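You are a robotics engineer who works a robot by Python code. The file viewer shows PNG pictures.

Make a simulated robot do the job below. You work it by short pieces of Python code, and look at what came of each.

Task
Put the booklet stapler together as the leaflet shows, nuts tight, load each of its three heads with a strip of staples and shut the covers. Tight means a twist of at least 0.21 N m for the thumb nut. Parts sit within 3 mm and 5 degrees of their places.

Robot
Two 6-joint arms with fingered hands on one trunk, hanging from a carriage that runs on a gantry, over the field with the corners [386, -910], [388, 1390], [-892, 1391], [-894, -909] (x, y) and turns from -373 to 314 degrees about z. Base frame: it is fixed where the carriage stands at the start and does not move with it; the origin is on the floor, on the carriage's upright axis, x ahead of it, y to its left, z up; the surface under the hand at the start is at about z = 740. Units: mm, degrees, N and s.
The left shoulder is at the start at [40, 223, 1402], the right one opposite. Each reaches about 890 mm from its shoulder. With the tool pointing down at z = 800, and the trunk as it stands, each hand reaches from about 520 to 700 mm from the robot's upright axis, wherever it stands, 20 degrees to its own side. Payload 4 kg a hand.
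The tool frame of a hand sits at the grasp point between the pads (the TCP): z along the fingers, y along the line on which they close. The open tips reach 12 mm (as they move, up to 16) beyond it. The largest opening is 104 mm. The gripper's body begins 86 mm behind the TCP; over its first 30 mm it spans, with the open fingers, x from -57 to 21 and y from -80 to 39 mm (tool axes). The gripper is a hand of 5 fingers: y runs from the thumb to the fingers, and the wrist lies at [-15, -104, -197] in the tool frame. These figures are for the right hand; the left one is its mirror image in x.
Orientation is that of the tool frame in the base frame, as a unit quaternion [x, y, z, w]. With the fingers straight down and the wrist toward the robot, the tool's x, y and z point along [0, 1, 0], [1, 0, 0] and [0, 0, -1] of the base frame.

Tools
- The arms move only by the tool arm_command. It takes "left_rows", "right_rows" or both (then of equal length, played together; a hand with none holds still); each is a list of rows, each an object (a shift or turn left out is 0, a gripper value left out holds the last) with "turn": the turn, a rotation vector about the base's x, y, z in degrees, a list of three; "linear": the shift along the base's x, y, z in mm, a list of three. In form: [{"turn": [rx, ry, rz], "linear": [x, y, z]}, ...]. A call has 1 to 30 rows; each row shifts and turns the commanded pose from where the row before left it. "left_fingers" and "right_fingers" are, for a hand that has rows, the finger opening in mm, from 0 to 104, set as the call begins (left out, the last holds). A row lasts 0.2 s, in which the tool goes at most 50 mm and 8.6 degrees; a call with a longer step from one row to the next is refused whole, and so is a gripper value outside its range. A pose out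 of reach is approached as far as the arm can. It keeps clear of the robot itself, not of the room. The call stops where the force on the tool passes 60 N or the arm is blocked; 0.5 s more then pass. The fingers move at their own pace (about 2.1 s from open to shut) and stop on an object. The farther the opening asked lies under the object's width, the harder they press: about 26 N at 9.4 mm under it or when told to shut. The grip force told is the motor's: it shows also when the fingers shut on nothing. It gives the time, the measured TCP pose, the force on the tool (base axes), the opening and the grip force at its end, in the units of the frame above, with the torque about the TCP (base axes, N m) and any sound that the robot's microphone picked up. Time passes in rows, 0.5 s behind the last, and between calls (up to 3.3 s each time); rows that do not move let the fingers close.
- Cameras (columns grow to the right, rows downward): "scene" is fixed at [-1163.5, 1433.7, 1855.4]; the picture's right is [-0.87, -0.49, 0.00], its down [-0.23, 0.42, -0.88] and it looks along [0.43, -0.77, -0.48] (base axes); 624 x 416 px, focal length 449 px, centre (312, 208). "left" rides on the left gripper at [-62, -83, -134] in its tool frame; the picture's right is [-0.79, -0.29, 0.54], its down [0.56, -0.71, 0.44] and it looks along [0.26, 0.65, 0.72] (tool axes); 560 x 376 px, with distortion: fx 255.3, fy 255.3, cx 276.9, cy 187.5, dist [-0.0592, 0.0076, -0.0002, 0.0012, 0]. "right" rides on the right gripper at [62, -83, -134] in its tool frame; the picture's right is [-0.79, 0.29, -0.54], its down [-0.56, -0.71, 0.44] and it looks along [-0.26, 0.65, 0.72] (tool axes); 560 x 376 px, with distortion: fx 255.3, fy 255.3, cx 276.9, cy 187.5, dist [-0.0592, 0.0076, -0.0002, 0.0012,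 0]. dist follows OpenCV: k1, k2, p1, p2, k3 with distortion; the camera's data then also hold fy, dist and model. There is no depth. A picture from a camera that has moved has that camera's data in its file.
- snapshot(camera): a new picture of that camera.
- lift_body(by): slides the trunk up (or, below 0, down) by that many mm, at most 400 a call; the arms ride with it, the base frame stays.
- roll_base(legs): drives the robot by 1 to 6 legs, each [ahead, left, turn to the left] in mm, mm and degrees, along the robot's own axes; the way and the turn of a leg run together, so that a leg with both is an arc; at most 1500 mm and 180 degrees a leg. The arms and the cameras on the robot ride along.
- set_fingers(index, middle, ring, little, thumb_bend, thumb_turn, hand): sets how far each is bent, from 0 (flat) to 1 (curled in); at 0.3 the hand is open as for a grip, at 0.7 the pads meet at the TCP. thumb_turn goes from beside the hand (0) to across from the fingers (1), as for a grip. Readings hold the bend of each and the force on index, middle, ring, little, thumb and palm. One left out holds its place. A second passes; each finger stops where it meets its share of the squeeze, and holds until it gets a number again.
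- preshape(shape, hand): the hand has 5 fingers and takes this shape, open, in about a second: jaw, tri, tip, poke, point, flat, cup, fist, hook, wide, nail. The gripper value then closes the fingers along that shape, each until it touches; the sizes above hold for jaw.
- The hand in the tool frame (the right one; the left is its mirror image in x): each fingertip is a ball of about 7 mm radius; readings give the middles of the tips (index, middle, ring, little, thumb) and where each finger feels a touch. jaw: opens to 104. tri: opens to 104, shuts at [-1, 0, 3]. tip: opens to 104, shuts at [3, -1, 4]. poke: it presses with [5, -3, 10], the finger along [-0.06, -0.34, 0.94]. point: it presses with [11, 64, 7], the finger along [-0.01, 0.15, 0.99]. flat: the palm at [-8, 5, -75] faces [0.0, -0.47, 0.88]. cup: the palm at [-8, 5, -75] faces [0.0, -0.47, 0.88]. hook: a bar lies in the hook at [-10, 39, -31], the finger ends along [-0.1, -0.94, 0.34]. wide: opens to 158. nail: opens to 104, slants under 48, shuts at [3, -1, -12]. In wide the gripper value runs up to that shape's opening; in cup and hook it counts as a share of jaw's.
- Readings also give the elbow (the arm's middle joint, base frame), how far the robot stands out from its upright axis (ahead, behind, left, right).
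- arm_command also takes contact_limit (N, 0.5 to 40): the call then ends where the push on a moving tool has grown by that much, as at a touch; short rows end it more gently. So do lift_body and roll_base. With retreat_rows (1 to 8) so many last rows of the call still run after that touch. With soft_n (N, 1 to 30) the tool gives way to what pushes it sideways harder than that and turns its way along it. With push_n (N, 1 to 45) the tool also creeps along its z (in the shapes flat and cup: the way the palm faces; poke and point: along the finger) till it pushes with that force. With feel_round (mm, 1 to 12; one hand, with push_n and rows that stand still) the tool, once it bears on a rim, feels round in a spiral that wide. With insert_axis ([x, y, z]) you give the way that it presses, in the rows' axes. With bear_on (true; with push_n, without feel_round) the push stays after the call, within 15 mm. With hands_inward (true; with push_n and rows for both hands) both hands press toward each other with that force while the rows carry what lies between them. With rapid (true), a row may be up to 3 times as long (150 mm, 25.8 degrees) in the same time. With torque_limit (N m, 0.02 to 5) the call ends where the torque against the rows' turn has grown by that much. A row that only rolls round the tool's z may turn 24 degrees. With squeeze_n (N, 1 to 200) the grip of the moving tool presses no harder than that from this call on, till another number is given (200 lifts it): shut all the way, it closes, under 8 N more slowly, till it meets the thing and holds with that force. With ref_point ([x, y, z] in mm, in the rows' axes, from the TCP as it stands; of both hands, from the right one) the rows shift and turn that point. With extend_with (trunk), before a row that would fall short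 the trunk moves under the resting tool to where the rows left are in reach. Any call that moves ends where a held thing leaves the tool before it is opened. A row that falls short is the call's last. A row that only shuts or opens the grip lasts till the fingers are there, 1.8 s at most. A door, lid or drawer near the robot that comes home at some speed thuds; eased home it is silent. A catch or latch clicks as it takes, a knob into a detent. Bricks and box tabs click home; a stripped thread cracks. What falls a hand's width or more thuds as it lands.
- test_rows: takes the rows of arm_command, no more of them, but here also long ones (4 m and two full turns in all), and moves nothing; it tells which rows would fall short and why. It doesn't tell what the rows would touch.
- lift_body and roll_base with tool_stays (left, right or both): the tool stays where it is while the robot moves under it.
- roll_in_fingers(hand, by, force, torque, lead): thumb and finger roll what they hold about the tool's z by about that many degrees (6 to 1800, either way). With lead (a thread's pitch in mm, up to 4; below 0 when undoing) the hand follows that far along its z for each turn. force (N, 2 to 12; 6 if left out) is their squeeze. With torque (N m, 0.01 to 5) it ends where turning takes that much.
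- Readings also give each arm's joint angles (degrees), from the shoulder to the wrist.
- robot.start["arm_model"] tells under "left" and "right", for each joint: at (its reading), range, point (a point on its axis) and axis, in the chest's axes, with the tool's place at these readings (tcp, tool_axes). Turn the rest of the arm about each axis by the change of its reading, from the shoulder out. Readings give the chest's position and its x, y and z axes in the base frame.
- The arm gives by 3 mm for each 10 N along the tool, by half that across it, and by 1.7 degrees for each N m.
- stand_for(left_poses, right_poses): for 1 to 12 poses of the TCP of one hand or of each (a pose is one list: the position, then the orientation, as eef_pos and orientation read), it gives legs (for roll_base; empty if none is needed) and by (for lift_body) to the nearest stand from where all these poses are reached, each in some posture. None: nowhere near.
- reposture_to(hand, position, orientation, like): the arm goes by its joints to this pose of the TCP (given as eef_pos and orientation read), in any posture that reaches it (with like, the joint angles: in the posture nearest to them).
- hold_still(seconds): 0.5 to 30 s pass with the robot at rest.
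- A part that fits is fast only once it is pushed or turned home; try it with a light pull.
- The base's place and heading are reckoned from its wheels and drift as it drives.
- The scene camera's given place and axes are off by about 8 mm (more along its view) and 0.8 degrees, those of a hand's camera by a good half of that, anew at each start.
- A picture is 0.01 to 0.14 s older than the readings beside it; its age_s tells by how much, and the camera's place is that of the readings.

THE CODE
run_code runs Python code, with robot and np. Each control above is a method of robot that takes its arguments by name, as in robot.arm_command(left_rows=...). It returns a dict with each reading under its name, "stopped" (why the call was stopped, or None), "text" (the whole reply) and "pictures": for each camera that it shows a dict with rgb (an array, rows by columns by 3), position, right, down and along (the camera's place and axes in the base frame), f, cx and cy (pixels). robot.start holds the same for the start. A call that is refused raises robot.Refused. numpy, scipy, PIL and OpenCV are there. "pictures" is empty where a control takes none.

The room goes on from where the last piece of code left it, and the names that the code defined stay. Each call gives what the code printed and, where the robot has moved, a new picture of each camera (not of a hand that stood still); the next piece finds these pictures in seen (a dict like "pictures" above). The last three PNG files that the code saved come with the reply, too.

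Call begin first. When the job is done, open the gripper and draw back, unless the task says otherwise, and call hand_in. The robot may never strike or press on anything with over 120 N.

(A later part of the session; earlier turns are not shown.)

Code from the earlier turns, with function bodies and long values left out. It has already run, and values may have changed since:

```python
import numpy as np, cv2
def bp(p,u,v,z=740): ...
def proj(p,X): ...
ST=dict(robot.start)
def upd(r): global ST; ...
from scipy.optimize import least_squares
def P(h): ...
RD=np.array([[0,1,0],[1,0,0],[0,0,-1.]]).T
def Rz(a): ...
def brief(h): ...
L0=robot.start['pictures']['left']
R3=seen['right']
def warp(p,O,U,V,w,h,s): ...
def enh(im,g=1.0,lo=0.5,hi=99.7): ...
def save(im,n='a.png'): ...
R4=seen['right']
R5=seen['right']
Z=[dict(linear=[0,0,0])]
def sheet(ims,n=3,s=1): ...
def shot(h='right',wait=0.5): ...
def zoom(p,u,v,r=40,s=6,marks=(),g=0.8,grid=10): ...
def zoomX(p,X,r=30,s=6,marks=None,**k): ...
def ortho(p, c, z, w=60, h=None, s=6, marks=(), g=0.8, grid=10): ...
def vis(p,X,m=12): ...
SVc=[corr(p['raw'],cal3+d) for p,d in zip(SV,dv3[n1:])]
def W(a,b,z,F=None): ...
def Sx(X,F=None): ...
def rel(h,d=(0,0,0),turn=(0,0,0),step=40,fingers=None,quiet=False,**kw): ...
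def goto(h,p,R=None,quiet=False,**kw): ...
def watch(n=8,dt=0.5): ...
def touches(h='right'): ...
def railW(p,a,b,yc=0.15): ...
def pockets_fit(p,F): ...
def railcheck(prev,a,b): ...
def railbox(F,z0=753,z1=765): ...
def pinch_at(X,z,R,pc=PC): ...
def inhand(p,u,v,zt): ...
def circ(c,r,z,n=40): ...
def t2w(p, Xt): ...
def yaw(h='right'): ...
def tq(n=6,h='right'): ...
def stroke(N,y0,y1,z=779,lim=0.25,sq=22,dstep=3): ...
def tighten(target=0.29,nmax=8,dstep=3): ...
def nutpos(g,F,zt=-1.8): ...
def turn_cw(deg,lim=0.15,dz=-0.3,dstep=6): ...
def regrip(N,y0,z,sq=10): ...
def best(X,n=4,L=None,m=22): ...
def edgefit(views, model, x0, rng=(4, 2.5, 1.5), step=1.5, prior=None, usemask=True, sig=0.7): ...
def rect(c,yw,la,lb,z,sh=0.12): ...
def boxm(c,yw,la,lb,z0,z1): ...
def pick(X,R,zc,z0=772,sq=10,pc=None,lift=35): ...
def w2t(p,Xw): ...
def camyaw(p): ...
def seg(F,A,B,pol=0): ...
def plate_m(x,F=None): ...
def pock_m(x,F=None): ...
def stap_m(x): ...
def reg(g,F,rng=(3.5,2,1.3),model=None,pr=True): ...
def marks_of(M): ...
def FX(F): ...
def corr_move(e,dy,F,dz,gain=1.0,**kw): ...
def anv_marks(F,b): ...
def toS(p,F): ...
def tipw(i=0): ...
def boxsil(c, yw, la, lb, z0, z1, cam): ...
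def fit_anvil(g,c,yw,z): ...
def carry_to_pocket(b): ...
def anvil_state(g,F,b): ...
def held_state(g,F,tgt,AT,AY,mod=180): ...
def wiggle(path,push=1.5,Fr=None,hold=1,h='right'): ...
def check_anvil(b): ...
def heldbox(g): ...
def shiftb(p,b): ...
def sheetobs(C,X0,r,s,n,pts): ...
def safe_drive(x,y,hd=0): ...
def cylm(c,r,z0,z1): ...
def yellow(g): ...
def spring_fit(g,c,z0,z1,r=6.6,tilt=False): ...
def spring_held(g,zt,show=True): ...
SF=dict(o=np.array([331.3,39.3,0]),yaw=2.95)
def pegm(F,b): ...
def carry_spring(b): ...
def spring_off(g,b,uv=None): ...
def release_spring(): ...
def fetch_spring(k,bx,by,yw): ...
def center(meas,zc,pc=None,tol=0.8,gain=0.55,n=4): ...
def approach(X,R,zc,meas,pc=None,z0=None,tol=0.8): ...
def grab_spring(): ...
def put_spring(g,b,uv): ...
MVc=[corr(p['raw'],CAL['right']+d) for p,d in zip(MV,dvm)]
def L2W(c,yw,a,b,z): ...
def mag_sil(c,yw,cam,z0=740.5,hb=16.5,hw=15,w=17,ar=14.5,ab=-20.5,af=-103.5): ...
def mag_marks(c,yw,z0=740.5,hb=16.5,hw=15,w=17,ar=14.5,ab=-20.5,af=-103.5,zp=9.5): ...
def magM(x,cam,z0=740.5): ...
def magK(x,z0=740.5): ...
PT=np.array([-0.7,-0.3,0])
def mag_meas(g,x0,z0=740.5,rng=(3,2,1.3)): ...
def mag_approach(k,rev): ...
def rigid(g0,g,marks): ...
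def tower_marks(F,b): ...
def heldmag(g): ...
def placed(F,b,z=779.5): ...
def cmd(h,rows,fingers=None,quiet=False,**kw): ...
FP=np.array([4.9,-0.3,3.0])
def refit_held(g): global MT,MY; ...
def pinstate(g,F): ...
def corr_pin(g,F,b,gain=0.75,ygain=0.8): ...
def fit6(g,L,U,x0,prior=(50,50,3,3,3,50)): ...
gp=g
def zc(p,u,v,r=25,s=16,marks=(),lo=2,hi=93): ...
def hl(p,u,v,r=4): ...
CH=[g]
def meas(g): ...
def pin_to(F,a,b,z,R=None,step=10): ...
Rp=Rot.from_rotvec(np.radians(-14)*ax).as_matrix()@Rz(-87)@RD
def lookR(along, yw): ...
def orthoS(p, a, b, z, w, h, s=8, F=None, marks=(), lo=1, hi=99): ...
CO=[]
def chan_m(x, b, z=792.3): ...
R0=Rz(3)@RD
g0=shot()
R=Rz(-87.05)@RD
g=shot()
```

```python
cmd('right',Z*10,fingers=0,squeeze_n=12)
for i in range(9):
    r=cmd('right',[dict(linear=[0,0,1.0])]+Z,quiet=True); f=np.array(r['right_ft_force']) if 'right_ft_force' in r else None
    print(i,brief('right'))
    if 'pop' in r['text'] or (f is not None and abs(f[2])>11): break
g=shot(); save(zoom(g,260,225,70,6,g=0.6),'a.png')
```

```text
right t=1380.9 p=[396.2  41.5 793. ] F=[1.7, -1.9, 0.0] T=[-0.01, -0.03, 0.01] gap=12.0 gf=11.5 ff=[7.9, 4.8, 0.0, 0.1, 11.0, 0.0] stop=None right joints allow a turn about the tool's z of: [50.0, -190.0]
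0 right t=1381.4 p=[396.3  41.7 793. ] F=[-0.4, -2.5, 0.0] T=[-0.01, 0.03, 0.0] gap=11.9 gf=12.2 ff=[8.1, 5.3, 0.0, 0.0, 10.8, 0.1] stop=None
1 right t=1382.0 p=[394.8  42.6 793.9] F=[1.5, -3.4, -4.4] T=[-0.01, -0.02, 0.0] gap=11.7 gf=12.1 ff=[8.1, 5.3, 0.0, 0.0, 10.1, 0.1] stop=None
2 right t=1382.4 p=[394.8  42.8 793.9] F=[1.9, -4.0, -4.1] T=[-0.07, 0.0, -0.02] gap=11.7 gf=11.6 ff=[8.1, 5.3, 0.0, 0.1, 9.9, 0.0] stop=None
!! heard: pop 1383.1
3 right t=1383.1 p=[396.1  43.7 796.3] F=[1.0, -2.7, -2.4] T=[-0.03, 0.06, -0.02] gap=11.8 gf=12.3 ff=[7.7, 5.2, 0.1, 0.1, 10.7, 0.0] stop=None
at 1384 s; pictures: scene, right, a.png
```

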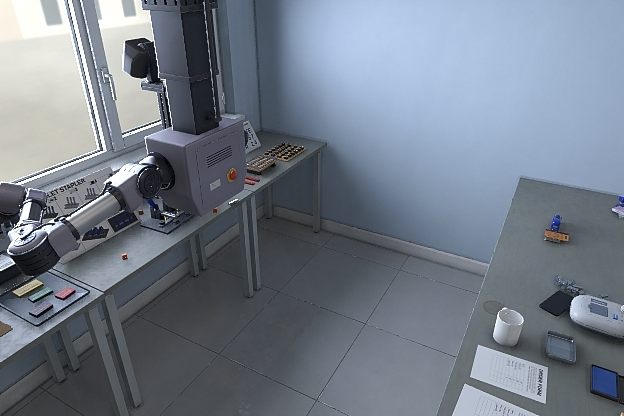

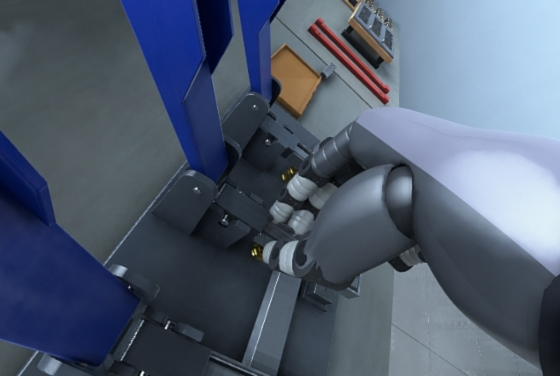

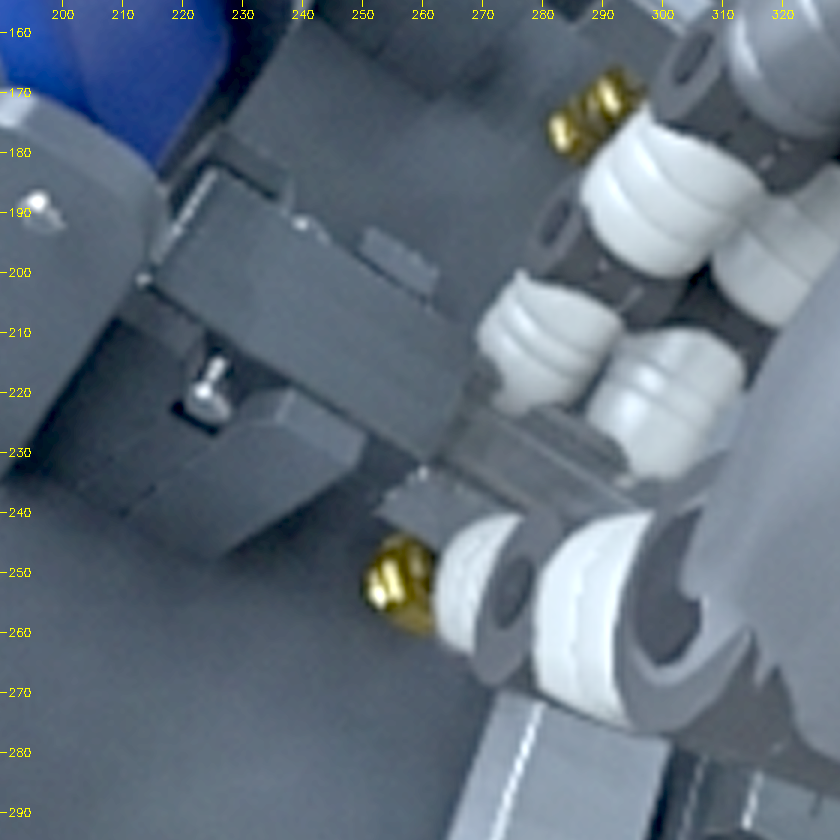

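```python
cmd('right',[dict(linear=[0,-0.7,-1.0])]*2+Z,quiet=True); T_,F_=tq(2); print(P('right'),F_,T_)
ims=[]
for i in range(4):
    g=shot(); ims.append(orthoS(g,5,10,779.5,40,40,9)); 
    cmd('right',[dict(linear=[0,-0.7,0])]+Z,quiet=True); T_,F_=tq(2); print(P('right'),F_,T_)
    if F_[1]>0.3: break
g=shot(); ims.append(orthoS(g,5,10,779.5,40,40,9)); save(sheet(ims,3),'a.png'); save(zoom(g,300,255,80,6,g=0.6,marks=placed(SF,0)),'b.png')
```

```text
[396.3  42.3 794.3] [-0.08  0.21 -0.62] [-0.01  0.01  0.01]
[396.1  41.5 794.8] [ 0.17  0.76 -0.92] [-0.01 -0.02  0.  ]
at 1388 s; pictures: scene, a.png, b.png
```

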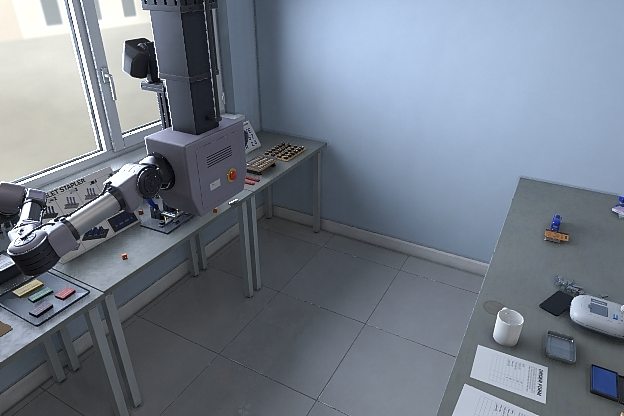

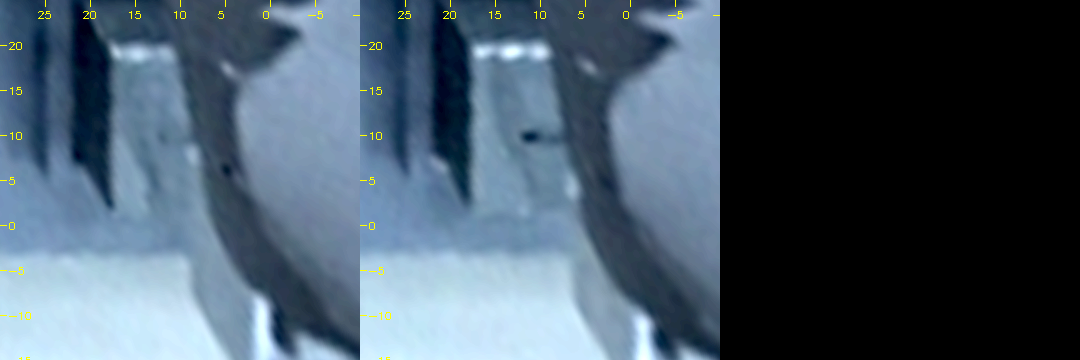

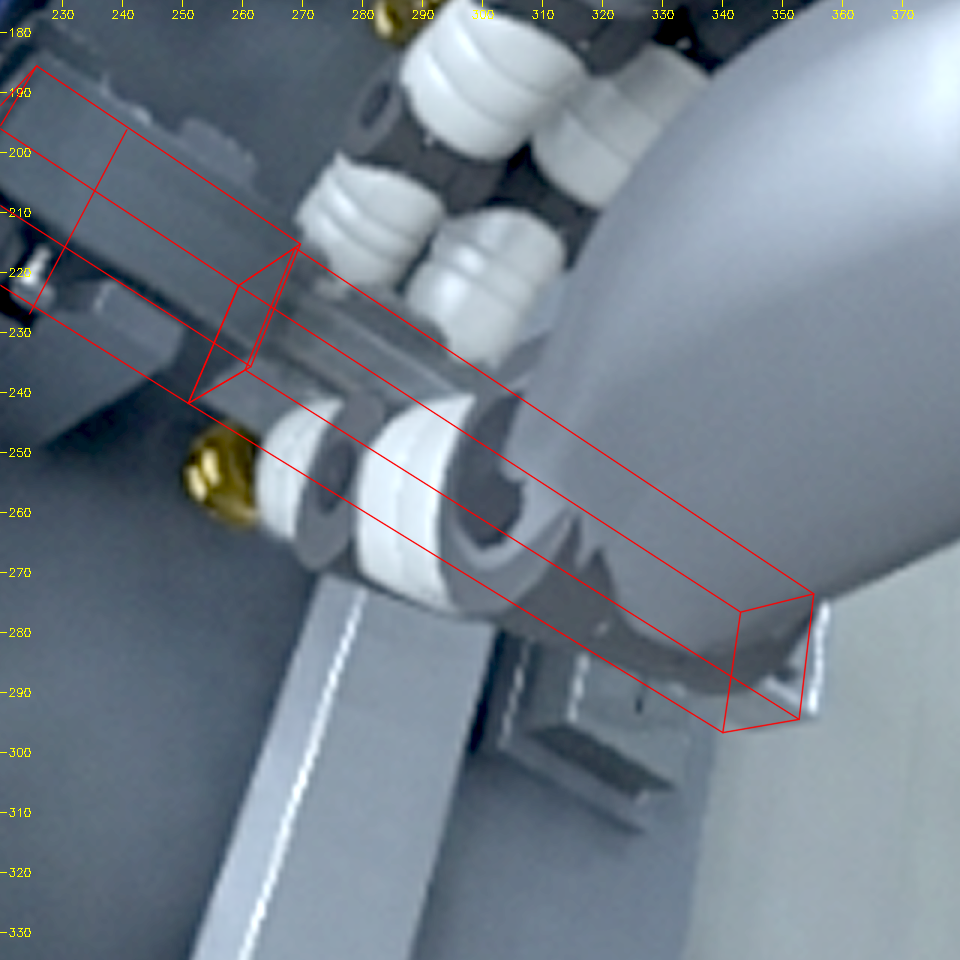

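```python
cmd('right',[dict(linear=[0,0.15,-0.6])]*2+Z,quiet=True); T_,F_=tq(2); print(P('right'),F_,T_)
g=shot(); im0=orthoS(g,5,10,779.5,40,40,9)
cmd('right',Z*4,fingers=32)
rel('right',[0,0,25],step=5,quiet=True)
goto('right',W(-27,-75,825,SF),Rz(-80)@RD,step=20)
g=shot(); print(Sx(g['position'],SF))
save(np.hstack([orthoS(g,45,0,792.5,40,120,8),orthoS(g,45,-85,792.5,40,120,8)]),'a.png'); save(im0,'b.png')
```

```text
[396.3  41.5 794.8] [-0.32  0.32 -0.55] [0.01 0.03 0.02]
right t=1392.5 p=[396.5  41.3 794.5] F=[0.3, 0.7, 0.0] T=[0.02, 0.0, -0.01] gap=30.4 gf=0.0 ff=[0.0, 0.0, 0.0, 0.0, 0.0, 0.1] stop=None right joints allow a turn about the tool's z of: [50.0, -190.0]
right t=1396.2 p=[309.  -35.4 824.2] F=[0.3, 0.5, -0.7] T=[-0.03, -0.02, -0.01] gap=30.4 gf=0.1 ff=[0.0, 0.1, 0.1, 0.1, 0.0, 0.0] stop=None err [ 0.8   1.59 -0.8 ] [-0.1  -0.12  0.1 ] []
[ 24.99  20.73 956.25]
at 1397 s; pictures: scene, right, a.png, b.png
```

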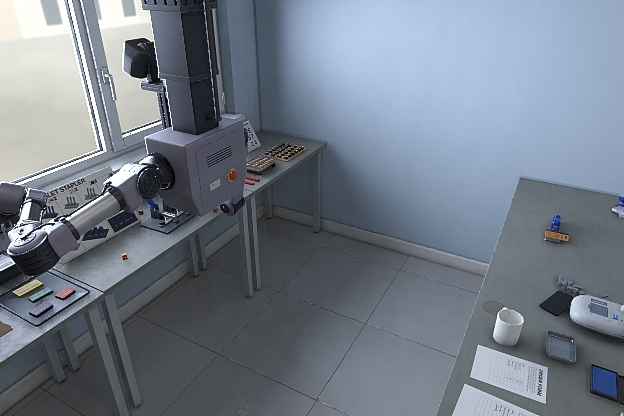

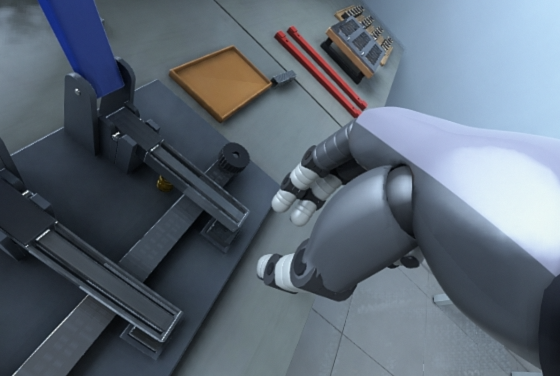

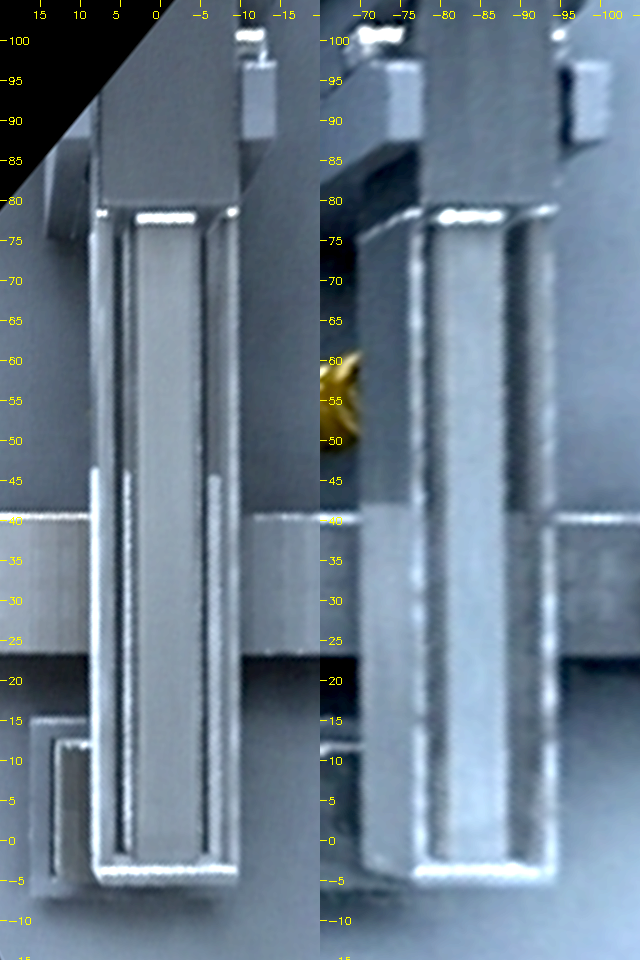

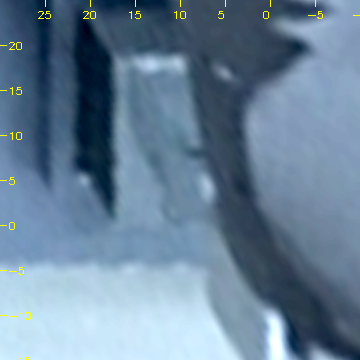

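```python
goto('right',W(30,-10,850,SF),Rz(-87)@RD,step=20,quiet=True)
upd(robot.preshape(shape='poke',hand='right')); upd(robot.hold_still(seconds=2))
goto('right',W(78,0,822,SF)-Rp@FP,Rp,step=12,quiet=True)
goto('right',W(98.5,0,808,SF)-Rp@FP,Rp,step=6)
rel('right',[0,0,-10],step=0.7,contact_limit=1.2); print(Sx(tipw(),SF))
r=cmd('right',Z*10,push_n=4,insert_axis=[0,0,-1]); print(Sx(tipw(),SF))
g=shot(); u,v=proj(g,W(101,12,788,SF))
save(zc(g,u,v,30,12),'a.png')
```

```text
right t=1407.1 p=[423.8  42.6 810.6] F=[0.1, -1.2, 0.7] T=[0.01, 0.02, -0.04] gap=0.0 gf=0.0 ff=[0.0, 0.1, 0.1, 0.0, 0.0, 0.0] stop=None err [-0.41 -1.18  0.87] [-0.61  0.08  0.04] []
right t=1409.8 p=[423.5  43.1 802.7] F=[-0.3, 0.3, 1.1] T=[0.0, -0.01, 0.01] gap=0.0 gf=0.1 ff=[1.6, 0.1, 0.0, 0.0, 0.0, 0.0] stop=stopped in row 11 (right hand): the force on the tool changed by as much as was asked; the commanded pose now lies on the row's line, as far along as the tool got right joints allow a turn about the tool's z of: [90.0, -230.0] | stopped in row 11 (right hand): the force on the tool changed by as much as was asked; the commanded pose now lies on the row's line, as far along as the tool got
[ 98.19  -0.46 800.86]
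right t=1411.9 p=[423.9  42.7 802.6] F=[-0.7, 0.4, 4.0] T=[-0.03, -0.01, 0.04] gap=0.0 gf=0.0 ff=[4.5, 0.0, 0.0, 0.1, 0.0, 0.1] stop=None right joints allow a turn about the tool's z of: [90.0, -220.0] | heard: snap
[ 98.57  -0.88 800.77]
at 1412 s; pictures: scene, right, a.png
```

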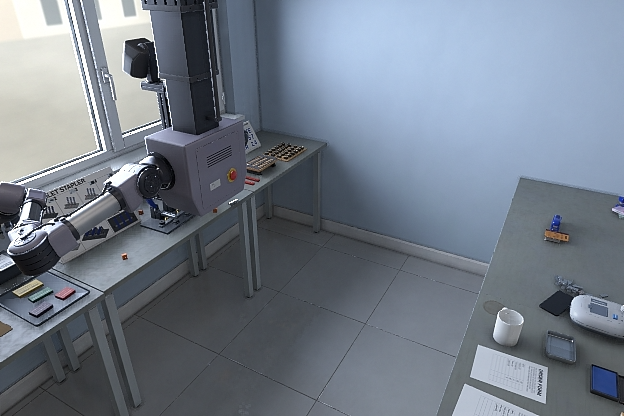

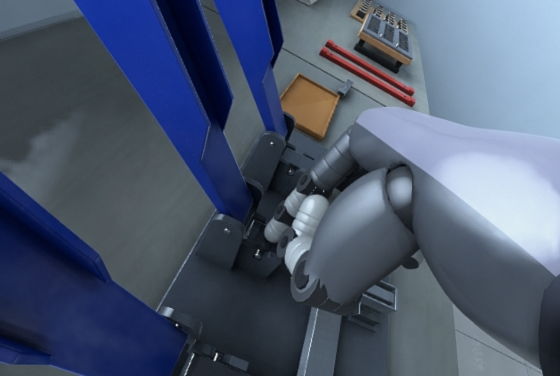

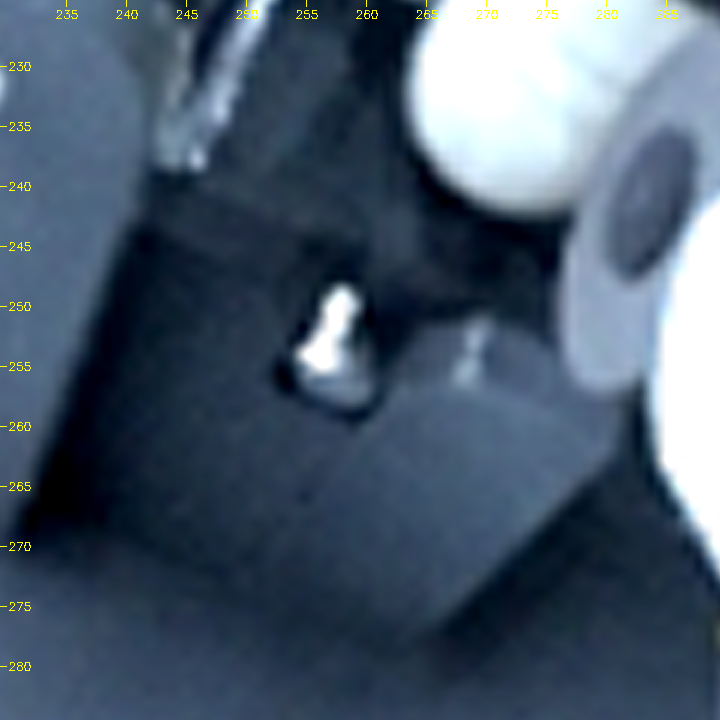

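```python
rel('right',[0,0,10],step=2)
rel('right',[-25,0,15],step=6,quiet=True)
goto('right',W(-27,-75,825,SF),Rz(-80)@RD,step=20)
g=shot(); CH.append(g)
save(np.hstack([orthoS(g,45,0,792.5,40,120,8),orthoS(g,45,-85,792.5,40,120,8)]),'a.png')
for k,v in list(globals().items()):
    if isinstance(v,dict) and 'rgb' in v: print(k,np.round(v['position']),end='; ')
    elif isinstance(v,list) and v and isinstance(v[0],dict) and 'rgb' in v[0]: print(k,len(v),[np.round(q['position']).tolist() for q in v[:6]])
import os; print(os.listdir('.'))
```

```text
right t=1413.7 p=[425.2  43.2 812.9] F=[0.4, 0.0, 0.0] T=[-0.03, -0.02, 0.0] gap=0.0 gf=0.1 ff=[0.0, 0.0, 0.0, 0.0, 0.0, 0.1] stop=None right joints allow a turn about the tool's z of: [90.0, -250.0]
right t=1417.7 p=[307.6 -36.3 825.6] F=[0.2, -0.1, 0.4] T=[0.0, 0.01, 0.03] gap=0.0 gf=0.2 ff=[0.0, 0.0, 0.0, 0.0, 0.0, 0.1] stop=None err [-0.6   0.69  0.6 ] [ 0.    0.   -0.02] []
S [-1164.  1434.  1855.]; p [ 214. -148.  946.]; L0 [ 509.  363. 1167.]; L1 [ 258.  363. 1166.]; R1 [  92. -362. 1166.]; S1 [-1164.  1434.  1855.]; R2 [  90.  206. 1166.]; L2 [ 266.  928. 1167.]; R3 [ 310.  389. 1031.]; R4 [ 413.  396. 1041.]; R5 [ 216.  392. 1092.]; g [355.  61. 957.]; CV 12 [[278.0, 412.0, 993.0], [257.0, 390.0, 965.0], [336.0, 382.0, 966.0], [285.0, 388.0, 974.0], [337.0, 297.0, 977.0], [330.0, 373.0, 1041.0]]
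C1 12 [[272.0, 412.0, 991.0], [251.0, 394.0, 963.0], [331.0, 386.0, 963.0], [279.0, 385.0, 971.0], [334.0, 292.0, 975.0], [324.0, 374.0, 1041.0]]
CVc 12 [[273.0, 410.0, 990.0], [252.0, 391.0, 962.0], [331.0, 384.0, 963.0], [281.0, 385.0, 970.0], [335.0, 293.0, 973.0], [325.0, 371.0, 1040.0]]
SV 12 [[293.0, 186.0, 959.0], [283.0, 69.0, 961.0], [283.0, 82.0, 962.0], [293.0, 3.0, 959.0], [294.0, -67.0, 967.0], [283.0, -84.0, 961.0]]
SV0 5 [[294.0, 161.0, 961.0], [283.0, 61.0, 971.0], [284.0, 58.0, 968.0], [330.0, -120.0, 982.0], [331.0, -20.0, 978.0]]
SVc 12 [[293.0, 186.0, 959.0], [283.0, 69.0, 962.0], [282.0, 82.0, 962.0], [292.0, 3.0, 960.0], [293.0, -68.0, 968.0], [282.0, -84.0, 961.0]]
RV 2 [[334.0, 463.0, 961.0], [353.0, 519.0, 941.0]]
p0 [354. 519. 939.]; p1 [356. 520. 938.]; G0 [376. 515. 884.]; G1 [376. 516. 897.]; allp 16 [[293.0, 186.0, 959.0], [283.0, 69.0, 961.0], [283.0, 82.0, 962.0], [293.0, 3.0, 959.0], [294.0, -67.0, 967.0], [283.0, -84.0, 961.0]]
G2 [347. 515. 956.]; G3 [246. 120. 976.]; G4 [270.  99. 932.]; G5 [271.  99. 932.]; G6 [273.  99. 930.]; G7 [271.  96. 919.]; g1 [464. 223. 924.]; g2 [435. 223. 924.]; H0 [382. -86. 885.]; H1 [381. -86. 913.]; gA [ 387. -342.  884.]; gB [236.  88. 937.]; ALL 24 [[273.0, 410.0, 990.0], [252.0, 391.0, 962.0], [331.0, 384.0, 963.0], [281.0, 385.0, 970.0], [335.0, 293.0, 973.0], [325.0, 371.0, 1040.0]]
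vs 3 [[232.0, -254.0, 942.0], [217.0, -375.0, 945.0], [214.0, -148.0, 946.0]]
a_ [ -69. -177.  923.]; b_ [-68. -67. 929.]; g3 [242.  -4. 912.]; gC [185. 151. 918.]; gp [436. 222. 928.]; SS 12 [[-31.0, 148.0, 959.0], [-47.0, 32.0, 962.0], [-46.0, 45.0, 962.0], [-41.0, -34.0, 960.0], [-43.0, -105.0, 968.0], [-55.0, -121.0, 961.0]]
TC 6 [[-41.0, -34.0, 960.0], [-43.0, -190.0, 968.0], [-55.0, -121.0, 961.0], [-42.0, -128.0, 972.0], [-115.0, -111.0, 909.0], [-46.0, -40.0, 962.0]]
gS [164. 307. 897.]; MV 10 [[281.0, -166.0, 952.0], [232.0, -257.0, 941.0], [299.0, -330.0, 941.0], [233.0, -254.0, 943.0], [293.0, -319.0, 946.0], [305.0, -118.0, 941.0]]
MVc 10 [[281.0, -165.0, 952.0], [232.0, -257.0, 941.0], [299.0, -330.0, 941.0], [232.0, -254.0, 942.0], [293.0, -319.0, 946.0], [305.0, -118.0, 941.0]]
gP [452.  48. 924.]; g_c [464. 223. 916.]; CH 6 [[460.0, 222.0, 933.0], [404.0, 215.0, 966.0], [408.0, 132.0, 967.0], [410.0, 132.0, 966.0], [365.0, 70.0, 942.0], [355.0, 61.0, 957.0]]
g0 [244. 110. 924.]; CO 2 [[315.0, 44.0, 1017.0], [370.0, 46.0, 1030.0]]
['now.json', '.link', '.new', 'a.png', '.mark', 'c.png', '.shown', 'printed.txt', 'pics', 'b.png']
at 1418 s; pictures: scene, right, a.png
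```

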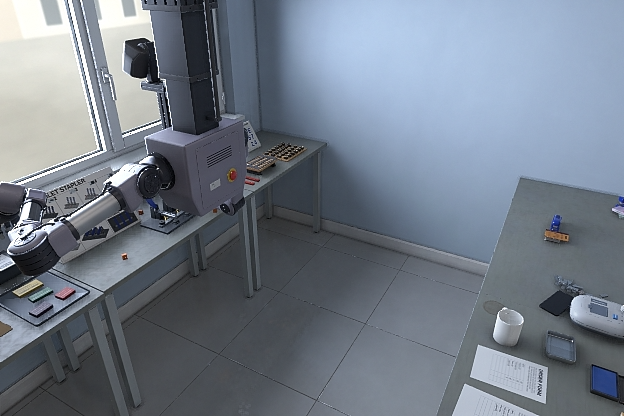

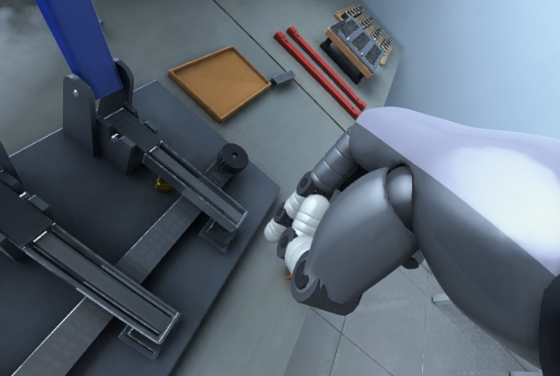

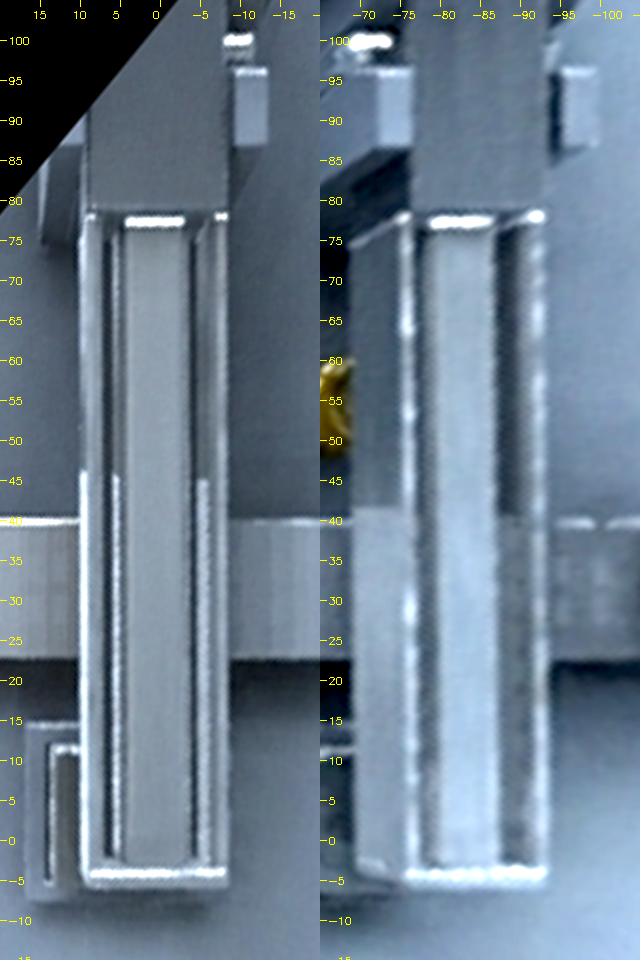

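```python
save(sheet([R3['rgb'],R4['rgb'],R5['rgb'],L0['rgb']],2),'a.png')
def leaf(p,s=3):
    up=np.array([np.sin(np.radians(25)),0,np.cos(np.radians(25))]); O=np.array([508,600,741.])+up*300
    return enh(warp(p,O,[0,-1,0],-up,430,310,s),0.8)
save(leaf(R4),'b.png'); save(leaf(R3),'c.png')
```

```text
at 1418 s; pictures: a.png, b.png, c.png
```

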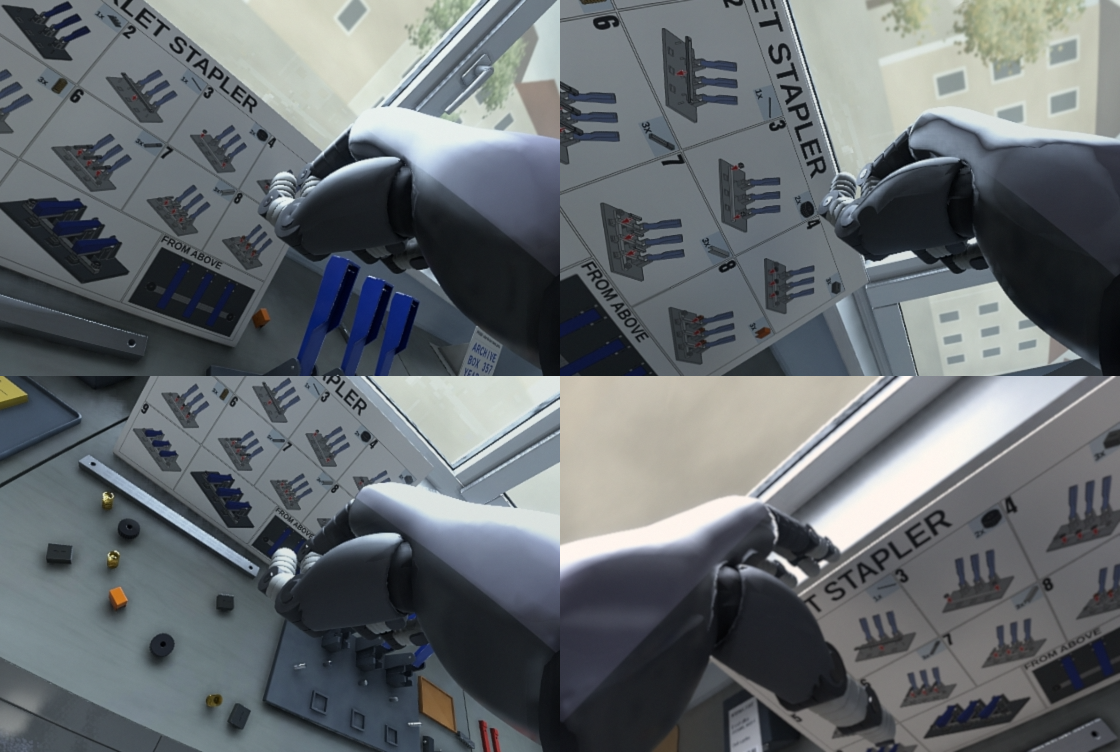

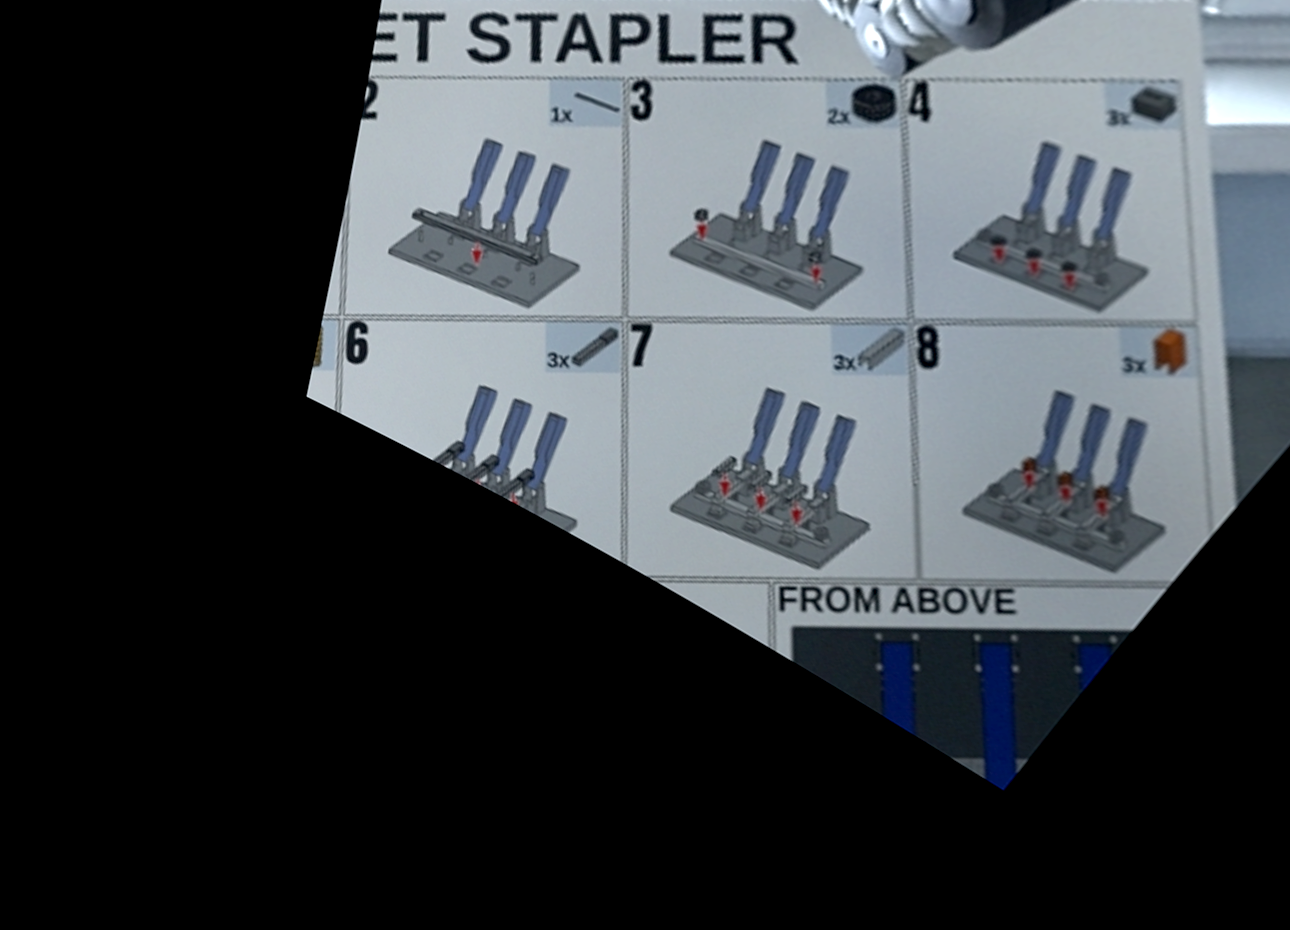

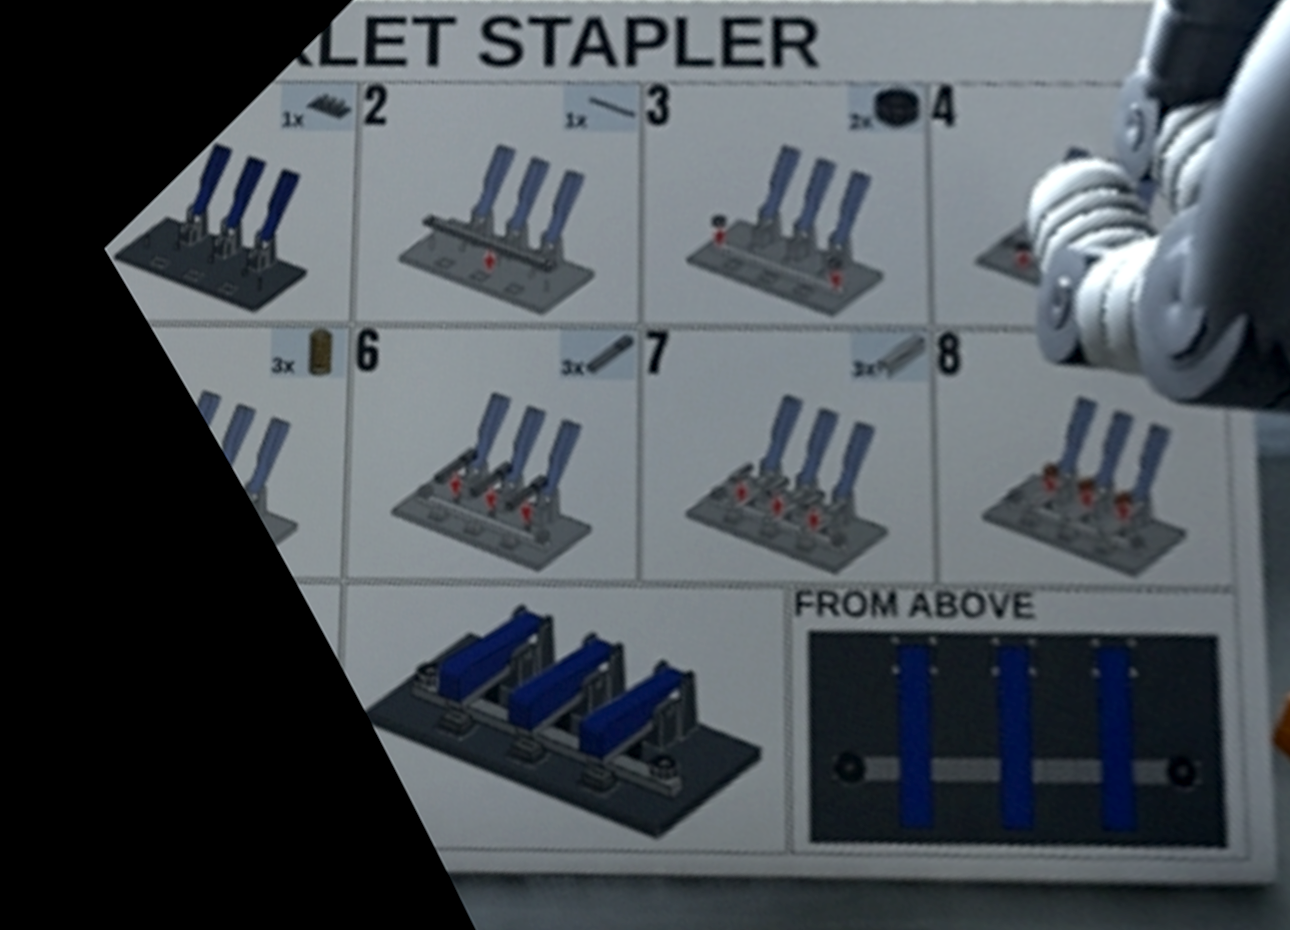

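```python
VV=MVc+SVc+CH+CO
ims=[]
for X in([228,-196,746],[410,-320,746],[565,-115,746],[250,-70,750]):
    c=[(np.linalg.norm(p['position']-X),i) for i,p in enumerate(VV) if vis(p,np.array(X,float))]
    c.sort(); print(X,[(round(d),i) for d,i in c[:5]])
    for d,i in (c+c+c+c)[:4]: ims.append(zoomX(VV[i],np.array(X,float),45,3,marks=[],g=0.7))
save(sheet(ims,4),'a.png')
```

```text
[228, -196, 746] [(205, 1), (206, 7), (247, 2), (268, 6)]
[410, -320, 746] [(225, 2), (232, 4), (344, 15), (405, 13), (439, 26)]
[565, -115, 746] [(325, 5), (336, 26), (346, 27), (354, 0), (356, 15)]
[250, -70, 750] [(212, 9), (214, 7), (251, 16), (252, 17), (269, 1)]
at 1418 s; pictures: a.png
```

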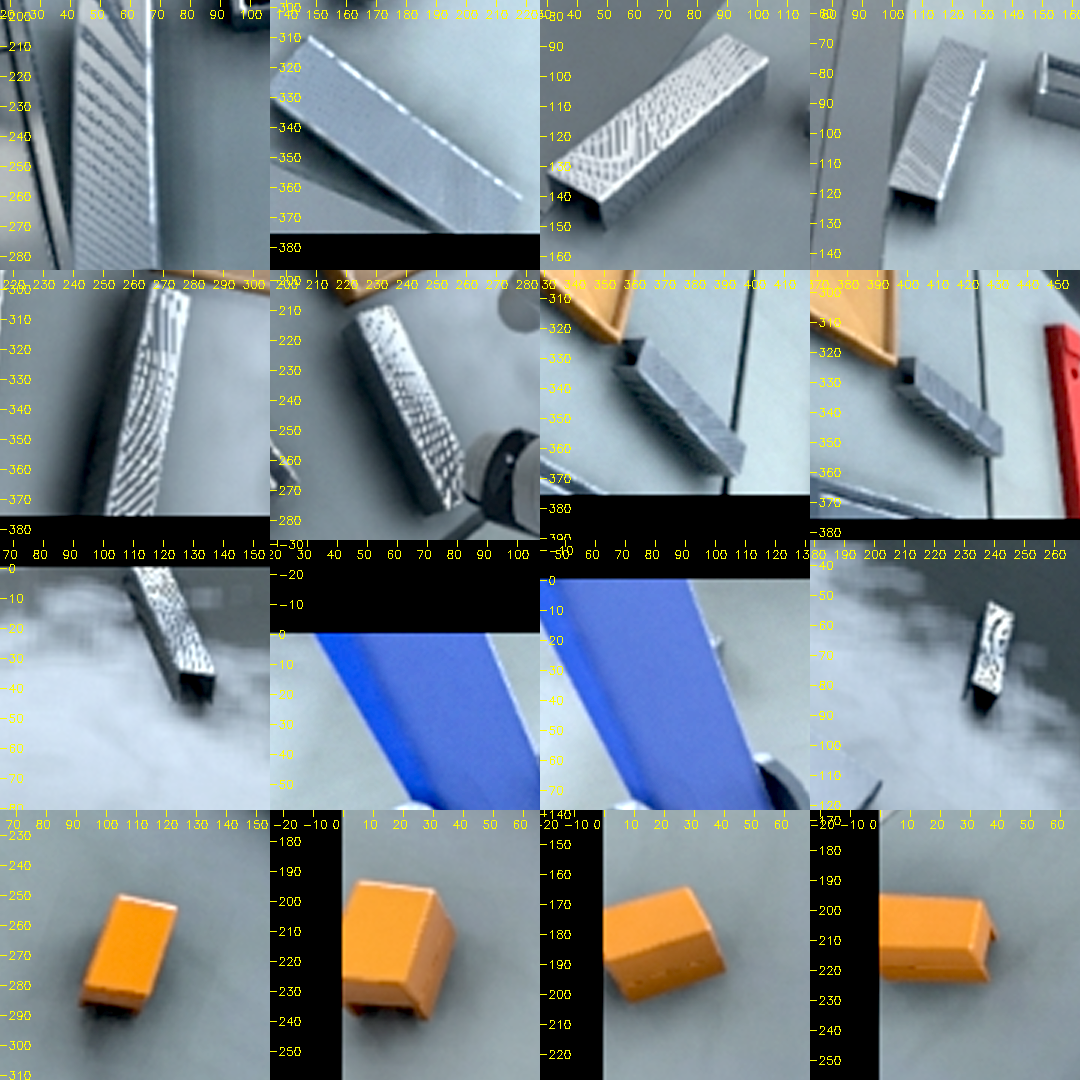

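```python
A=[(93,87),(106,94),(50,143),(33,133)]; B=[(115,68.5),(130,73),(113,122),(97,117)]
for z in(748,750,752):
    print(z,[bp(VV[2],u,v,z)[:2].round(1).tolist() for u,v in A],[bp(VV[6],u,v,z)[:2].round(1).tolist() for u,v in B])
print(bp(VV[2],51,151,740.5),bp(VV[6],112,128,740.5))
save(np.hstack([ortho(VV[i],(232,-200),750,50,90,8) for i in(1,2,6)]),'a.png')
```

```text
748 [[225.6, -159.2], [236.4, -160.3], [226.2, -222.8], [214.3, -220.1]] [[223.5, -160.3], [236.0, -161.1], [224.7, -221.6], [213.3, -219.2]]
750 [[226.4, -161.0], [237.1, -162.0], [226.9, -223.9], [215.2, -221.3]] [[223.4, -162.4], [235.8, -163.3], [224.7, -223.2], [213.3, -220.8]]
752 [[227.1, -162.7], [237.7, -163.8], [227.7, -225.0], [216.1, -222.4]] [[223.3, -164.6], [235.6, -165.4], [224.6, -224.7], [213.4, -222.4]]
[ 226.91 -224.41  740.5 ] [ 224.56 -222.19  740.5 ]
at 1418 s; pictures: a.png
```

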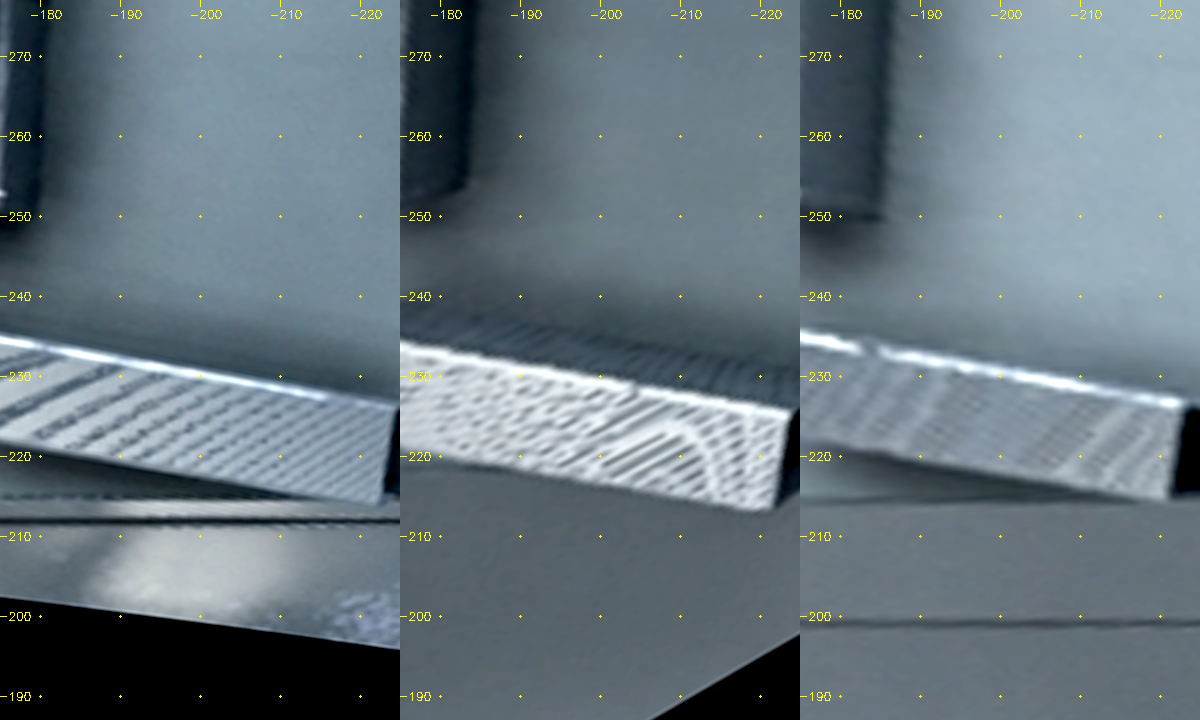

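```python
X=np.array([250,-70,750.])
save(sheet([zoomX(VV[i],X,28,9,marks=[],g=0.8) for i in(9,7,16,17)]+[zoomX(CH[1],np.array([560,125,750.]),28,9,marks=[]),zoomX(gp,np.array([560,125,750.]),28,9,marks=[])],3),'a.png')
```

```text
at 1418 s; pictures: a.png
```

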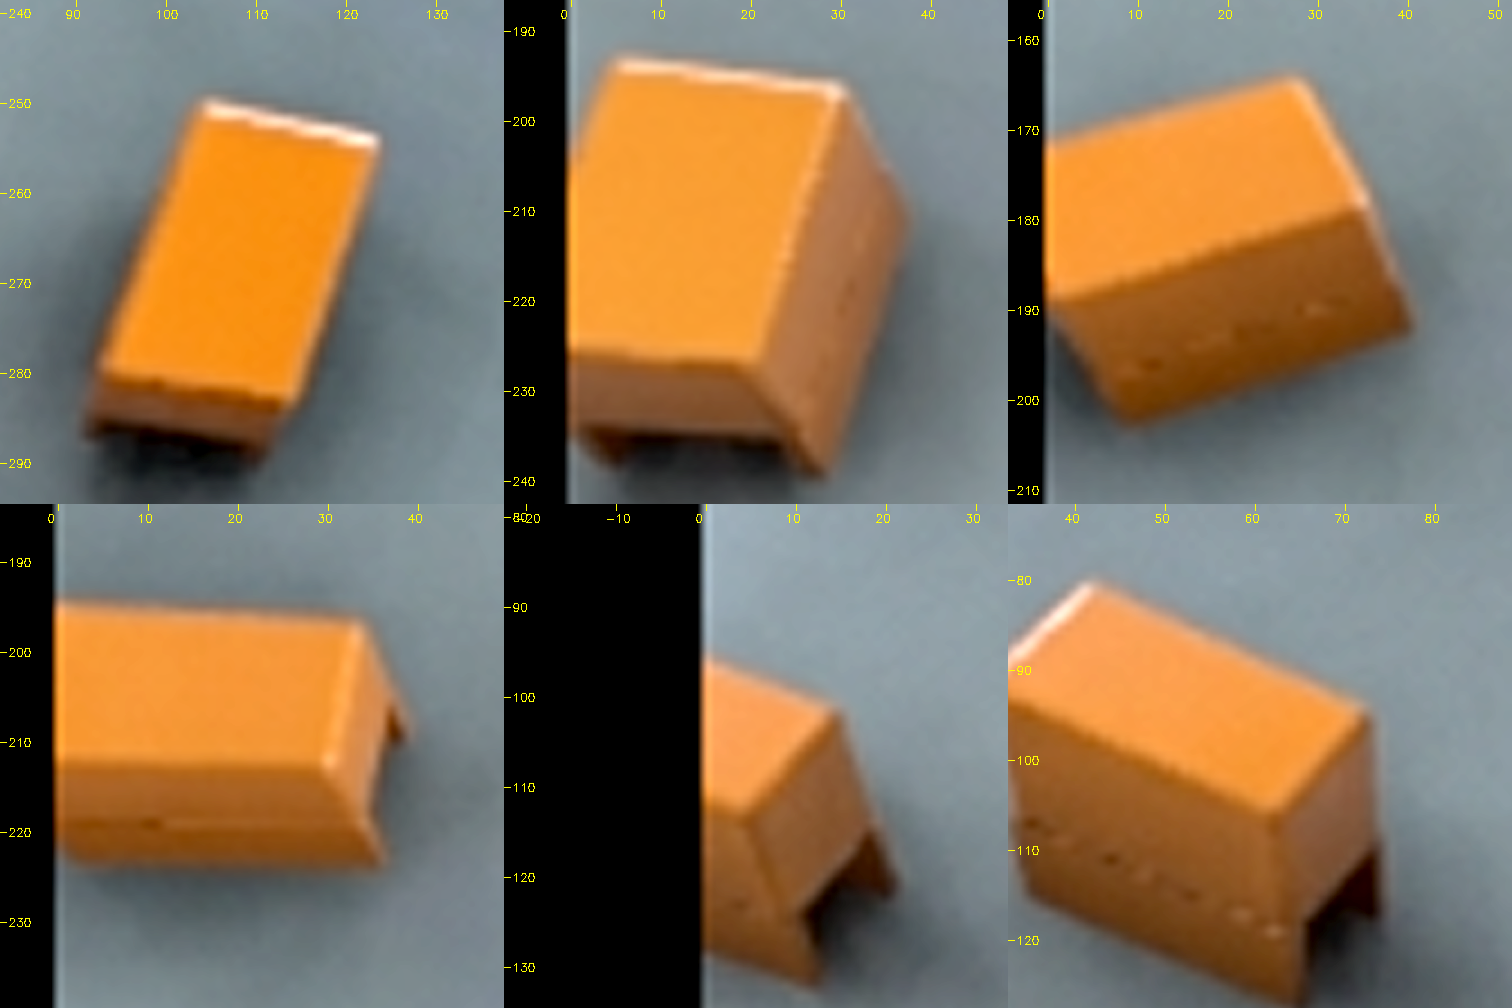

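```python
def fitbox(obs,x0,prior):
    # x=(cx,cy,yaw,la,lb,h); obs: (pic,(sa,sb,top),(u,v)); each picture gets its own xy shift
    pics=[]; 
    for p,_,_ in obs:
        if not any(p is q for q in pics): pics.append(p)
    def f(y):
        x=y[:6]; r=[]
        for p,s,uv in obs:
            k=[i for i,q in enumerate(pics) if q is p][0]; d=y[6+2*k:8+2*k]
            r+=list(proj(p,L2W(x[:2]+d,x[2],s[0]*x[3]/2,s[1]*x[4]/2,740.5+s[2]*x[5]))-uv)
        return np.r_[r,(x-x0)/prior,y[6:]/1.0]
    s=least_squares(f,np.r_[x0,np.zeros(2*len(pics))],loss='soft_l1'); return s.x[:6],s.fun[:2*len(obs)].round(1)
print([bp(VV[9],u,v,759)[:2].round(1).tolist() for u,v in[(104,249.5),(124,253.5),(114.5,283),(92.5,280)]])
print([bp(VV[7],u,v,759)[:2].round(1).tolist() for u,v in[(5,192.5),(31,196),(20.5,227)]],[bp(VV[7],u,v,740.5)[:2].round(1).tolist() for u,v in[(38,210),(28.5,240)]])
print([bp(gp,u,v,759)[:2].round(1).tolist() for u,v in[(42,80),(73,94),(62,106)]],[bp(gp,u,v,740.5)[:2].round(1).tolist() for u,v in[(74.5,117.5),(65.5,128),(35,115)]])
```

```text
[[254.3, -59.9], [260.3, -70.9], [242.9, -80.3], [236.6, -69.3]]
[[254.3, -58.3], [260.0, -69.3], [242.6, -78.6]] [[259.2, -71.2], [241.3, -80.8]]
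[[572.3, 127.3], [554.0, 120.4], [549.5, 132.8]] [[549.6, 124.0], [545.8, 134.8], [564.4, 141.4]]
at 1418 s; pictures: none, as the robot has not moved
```

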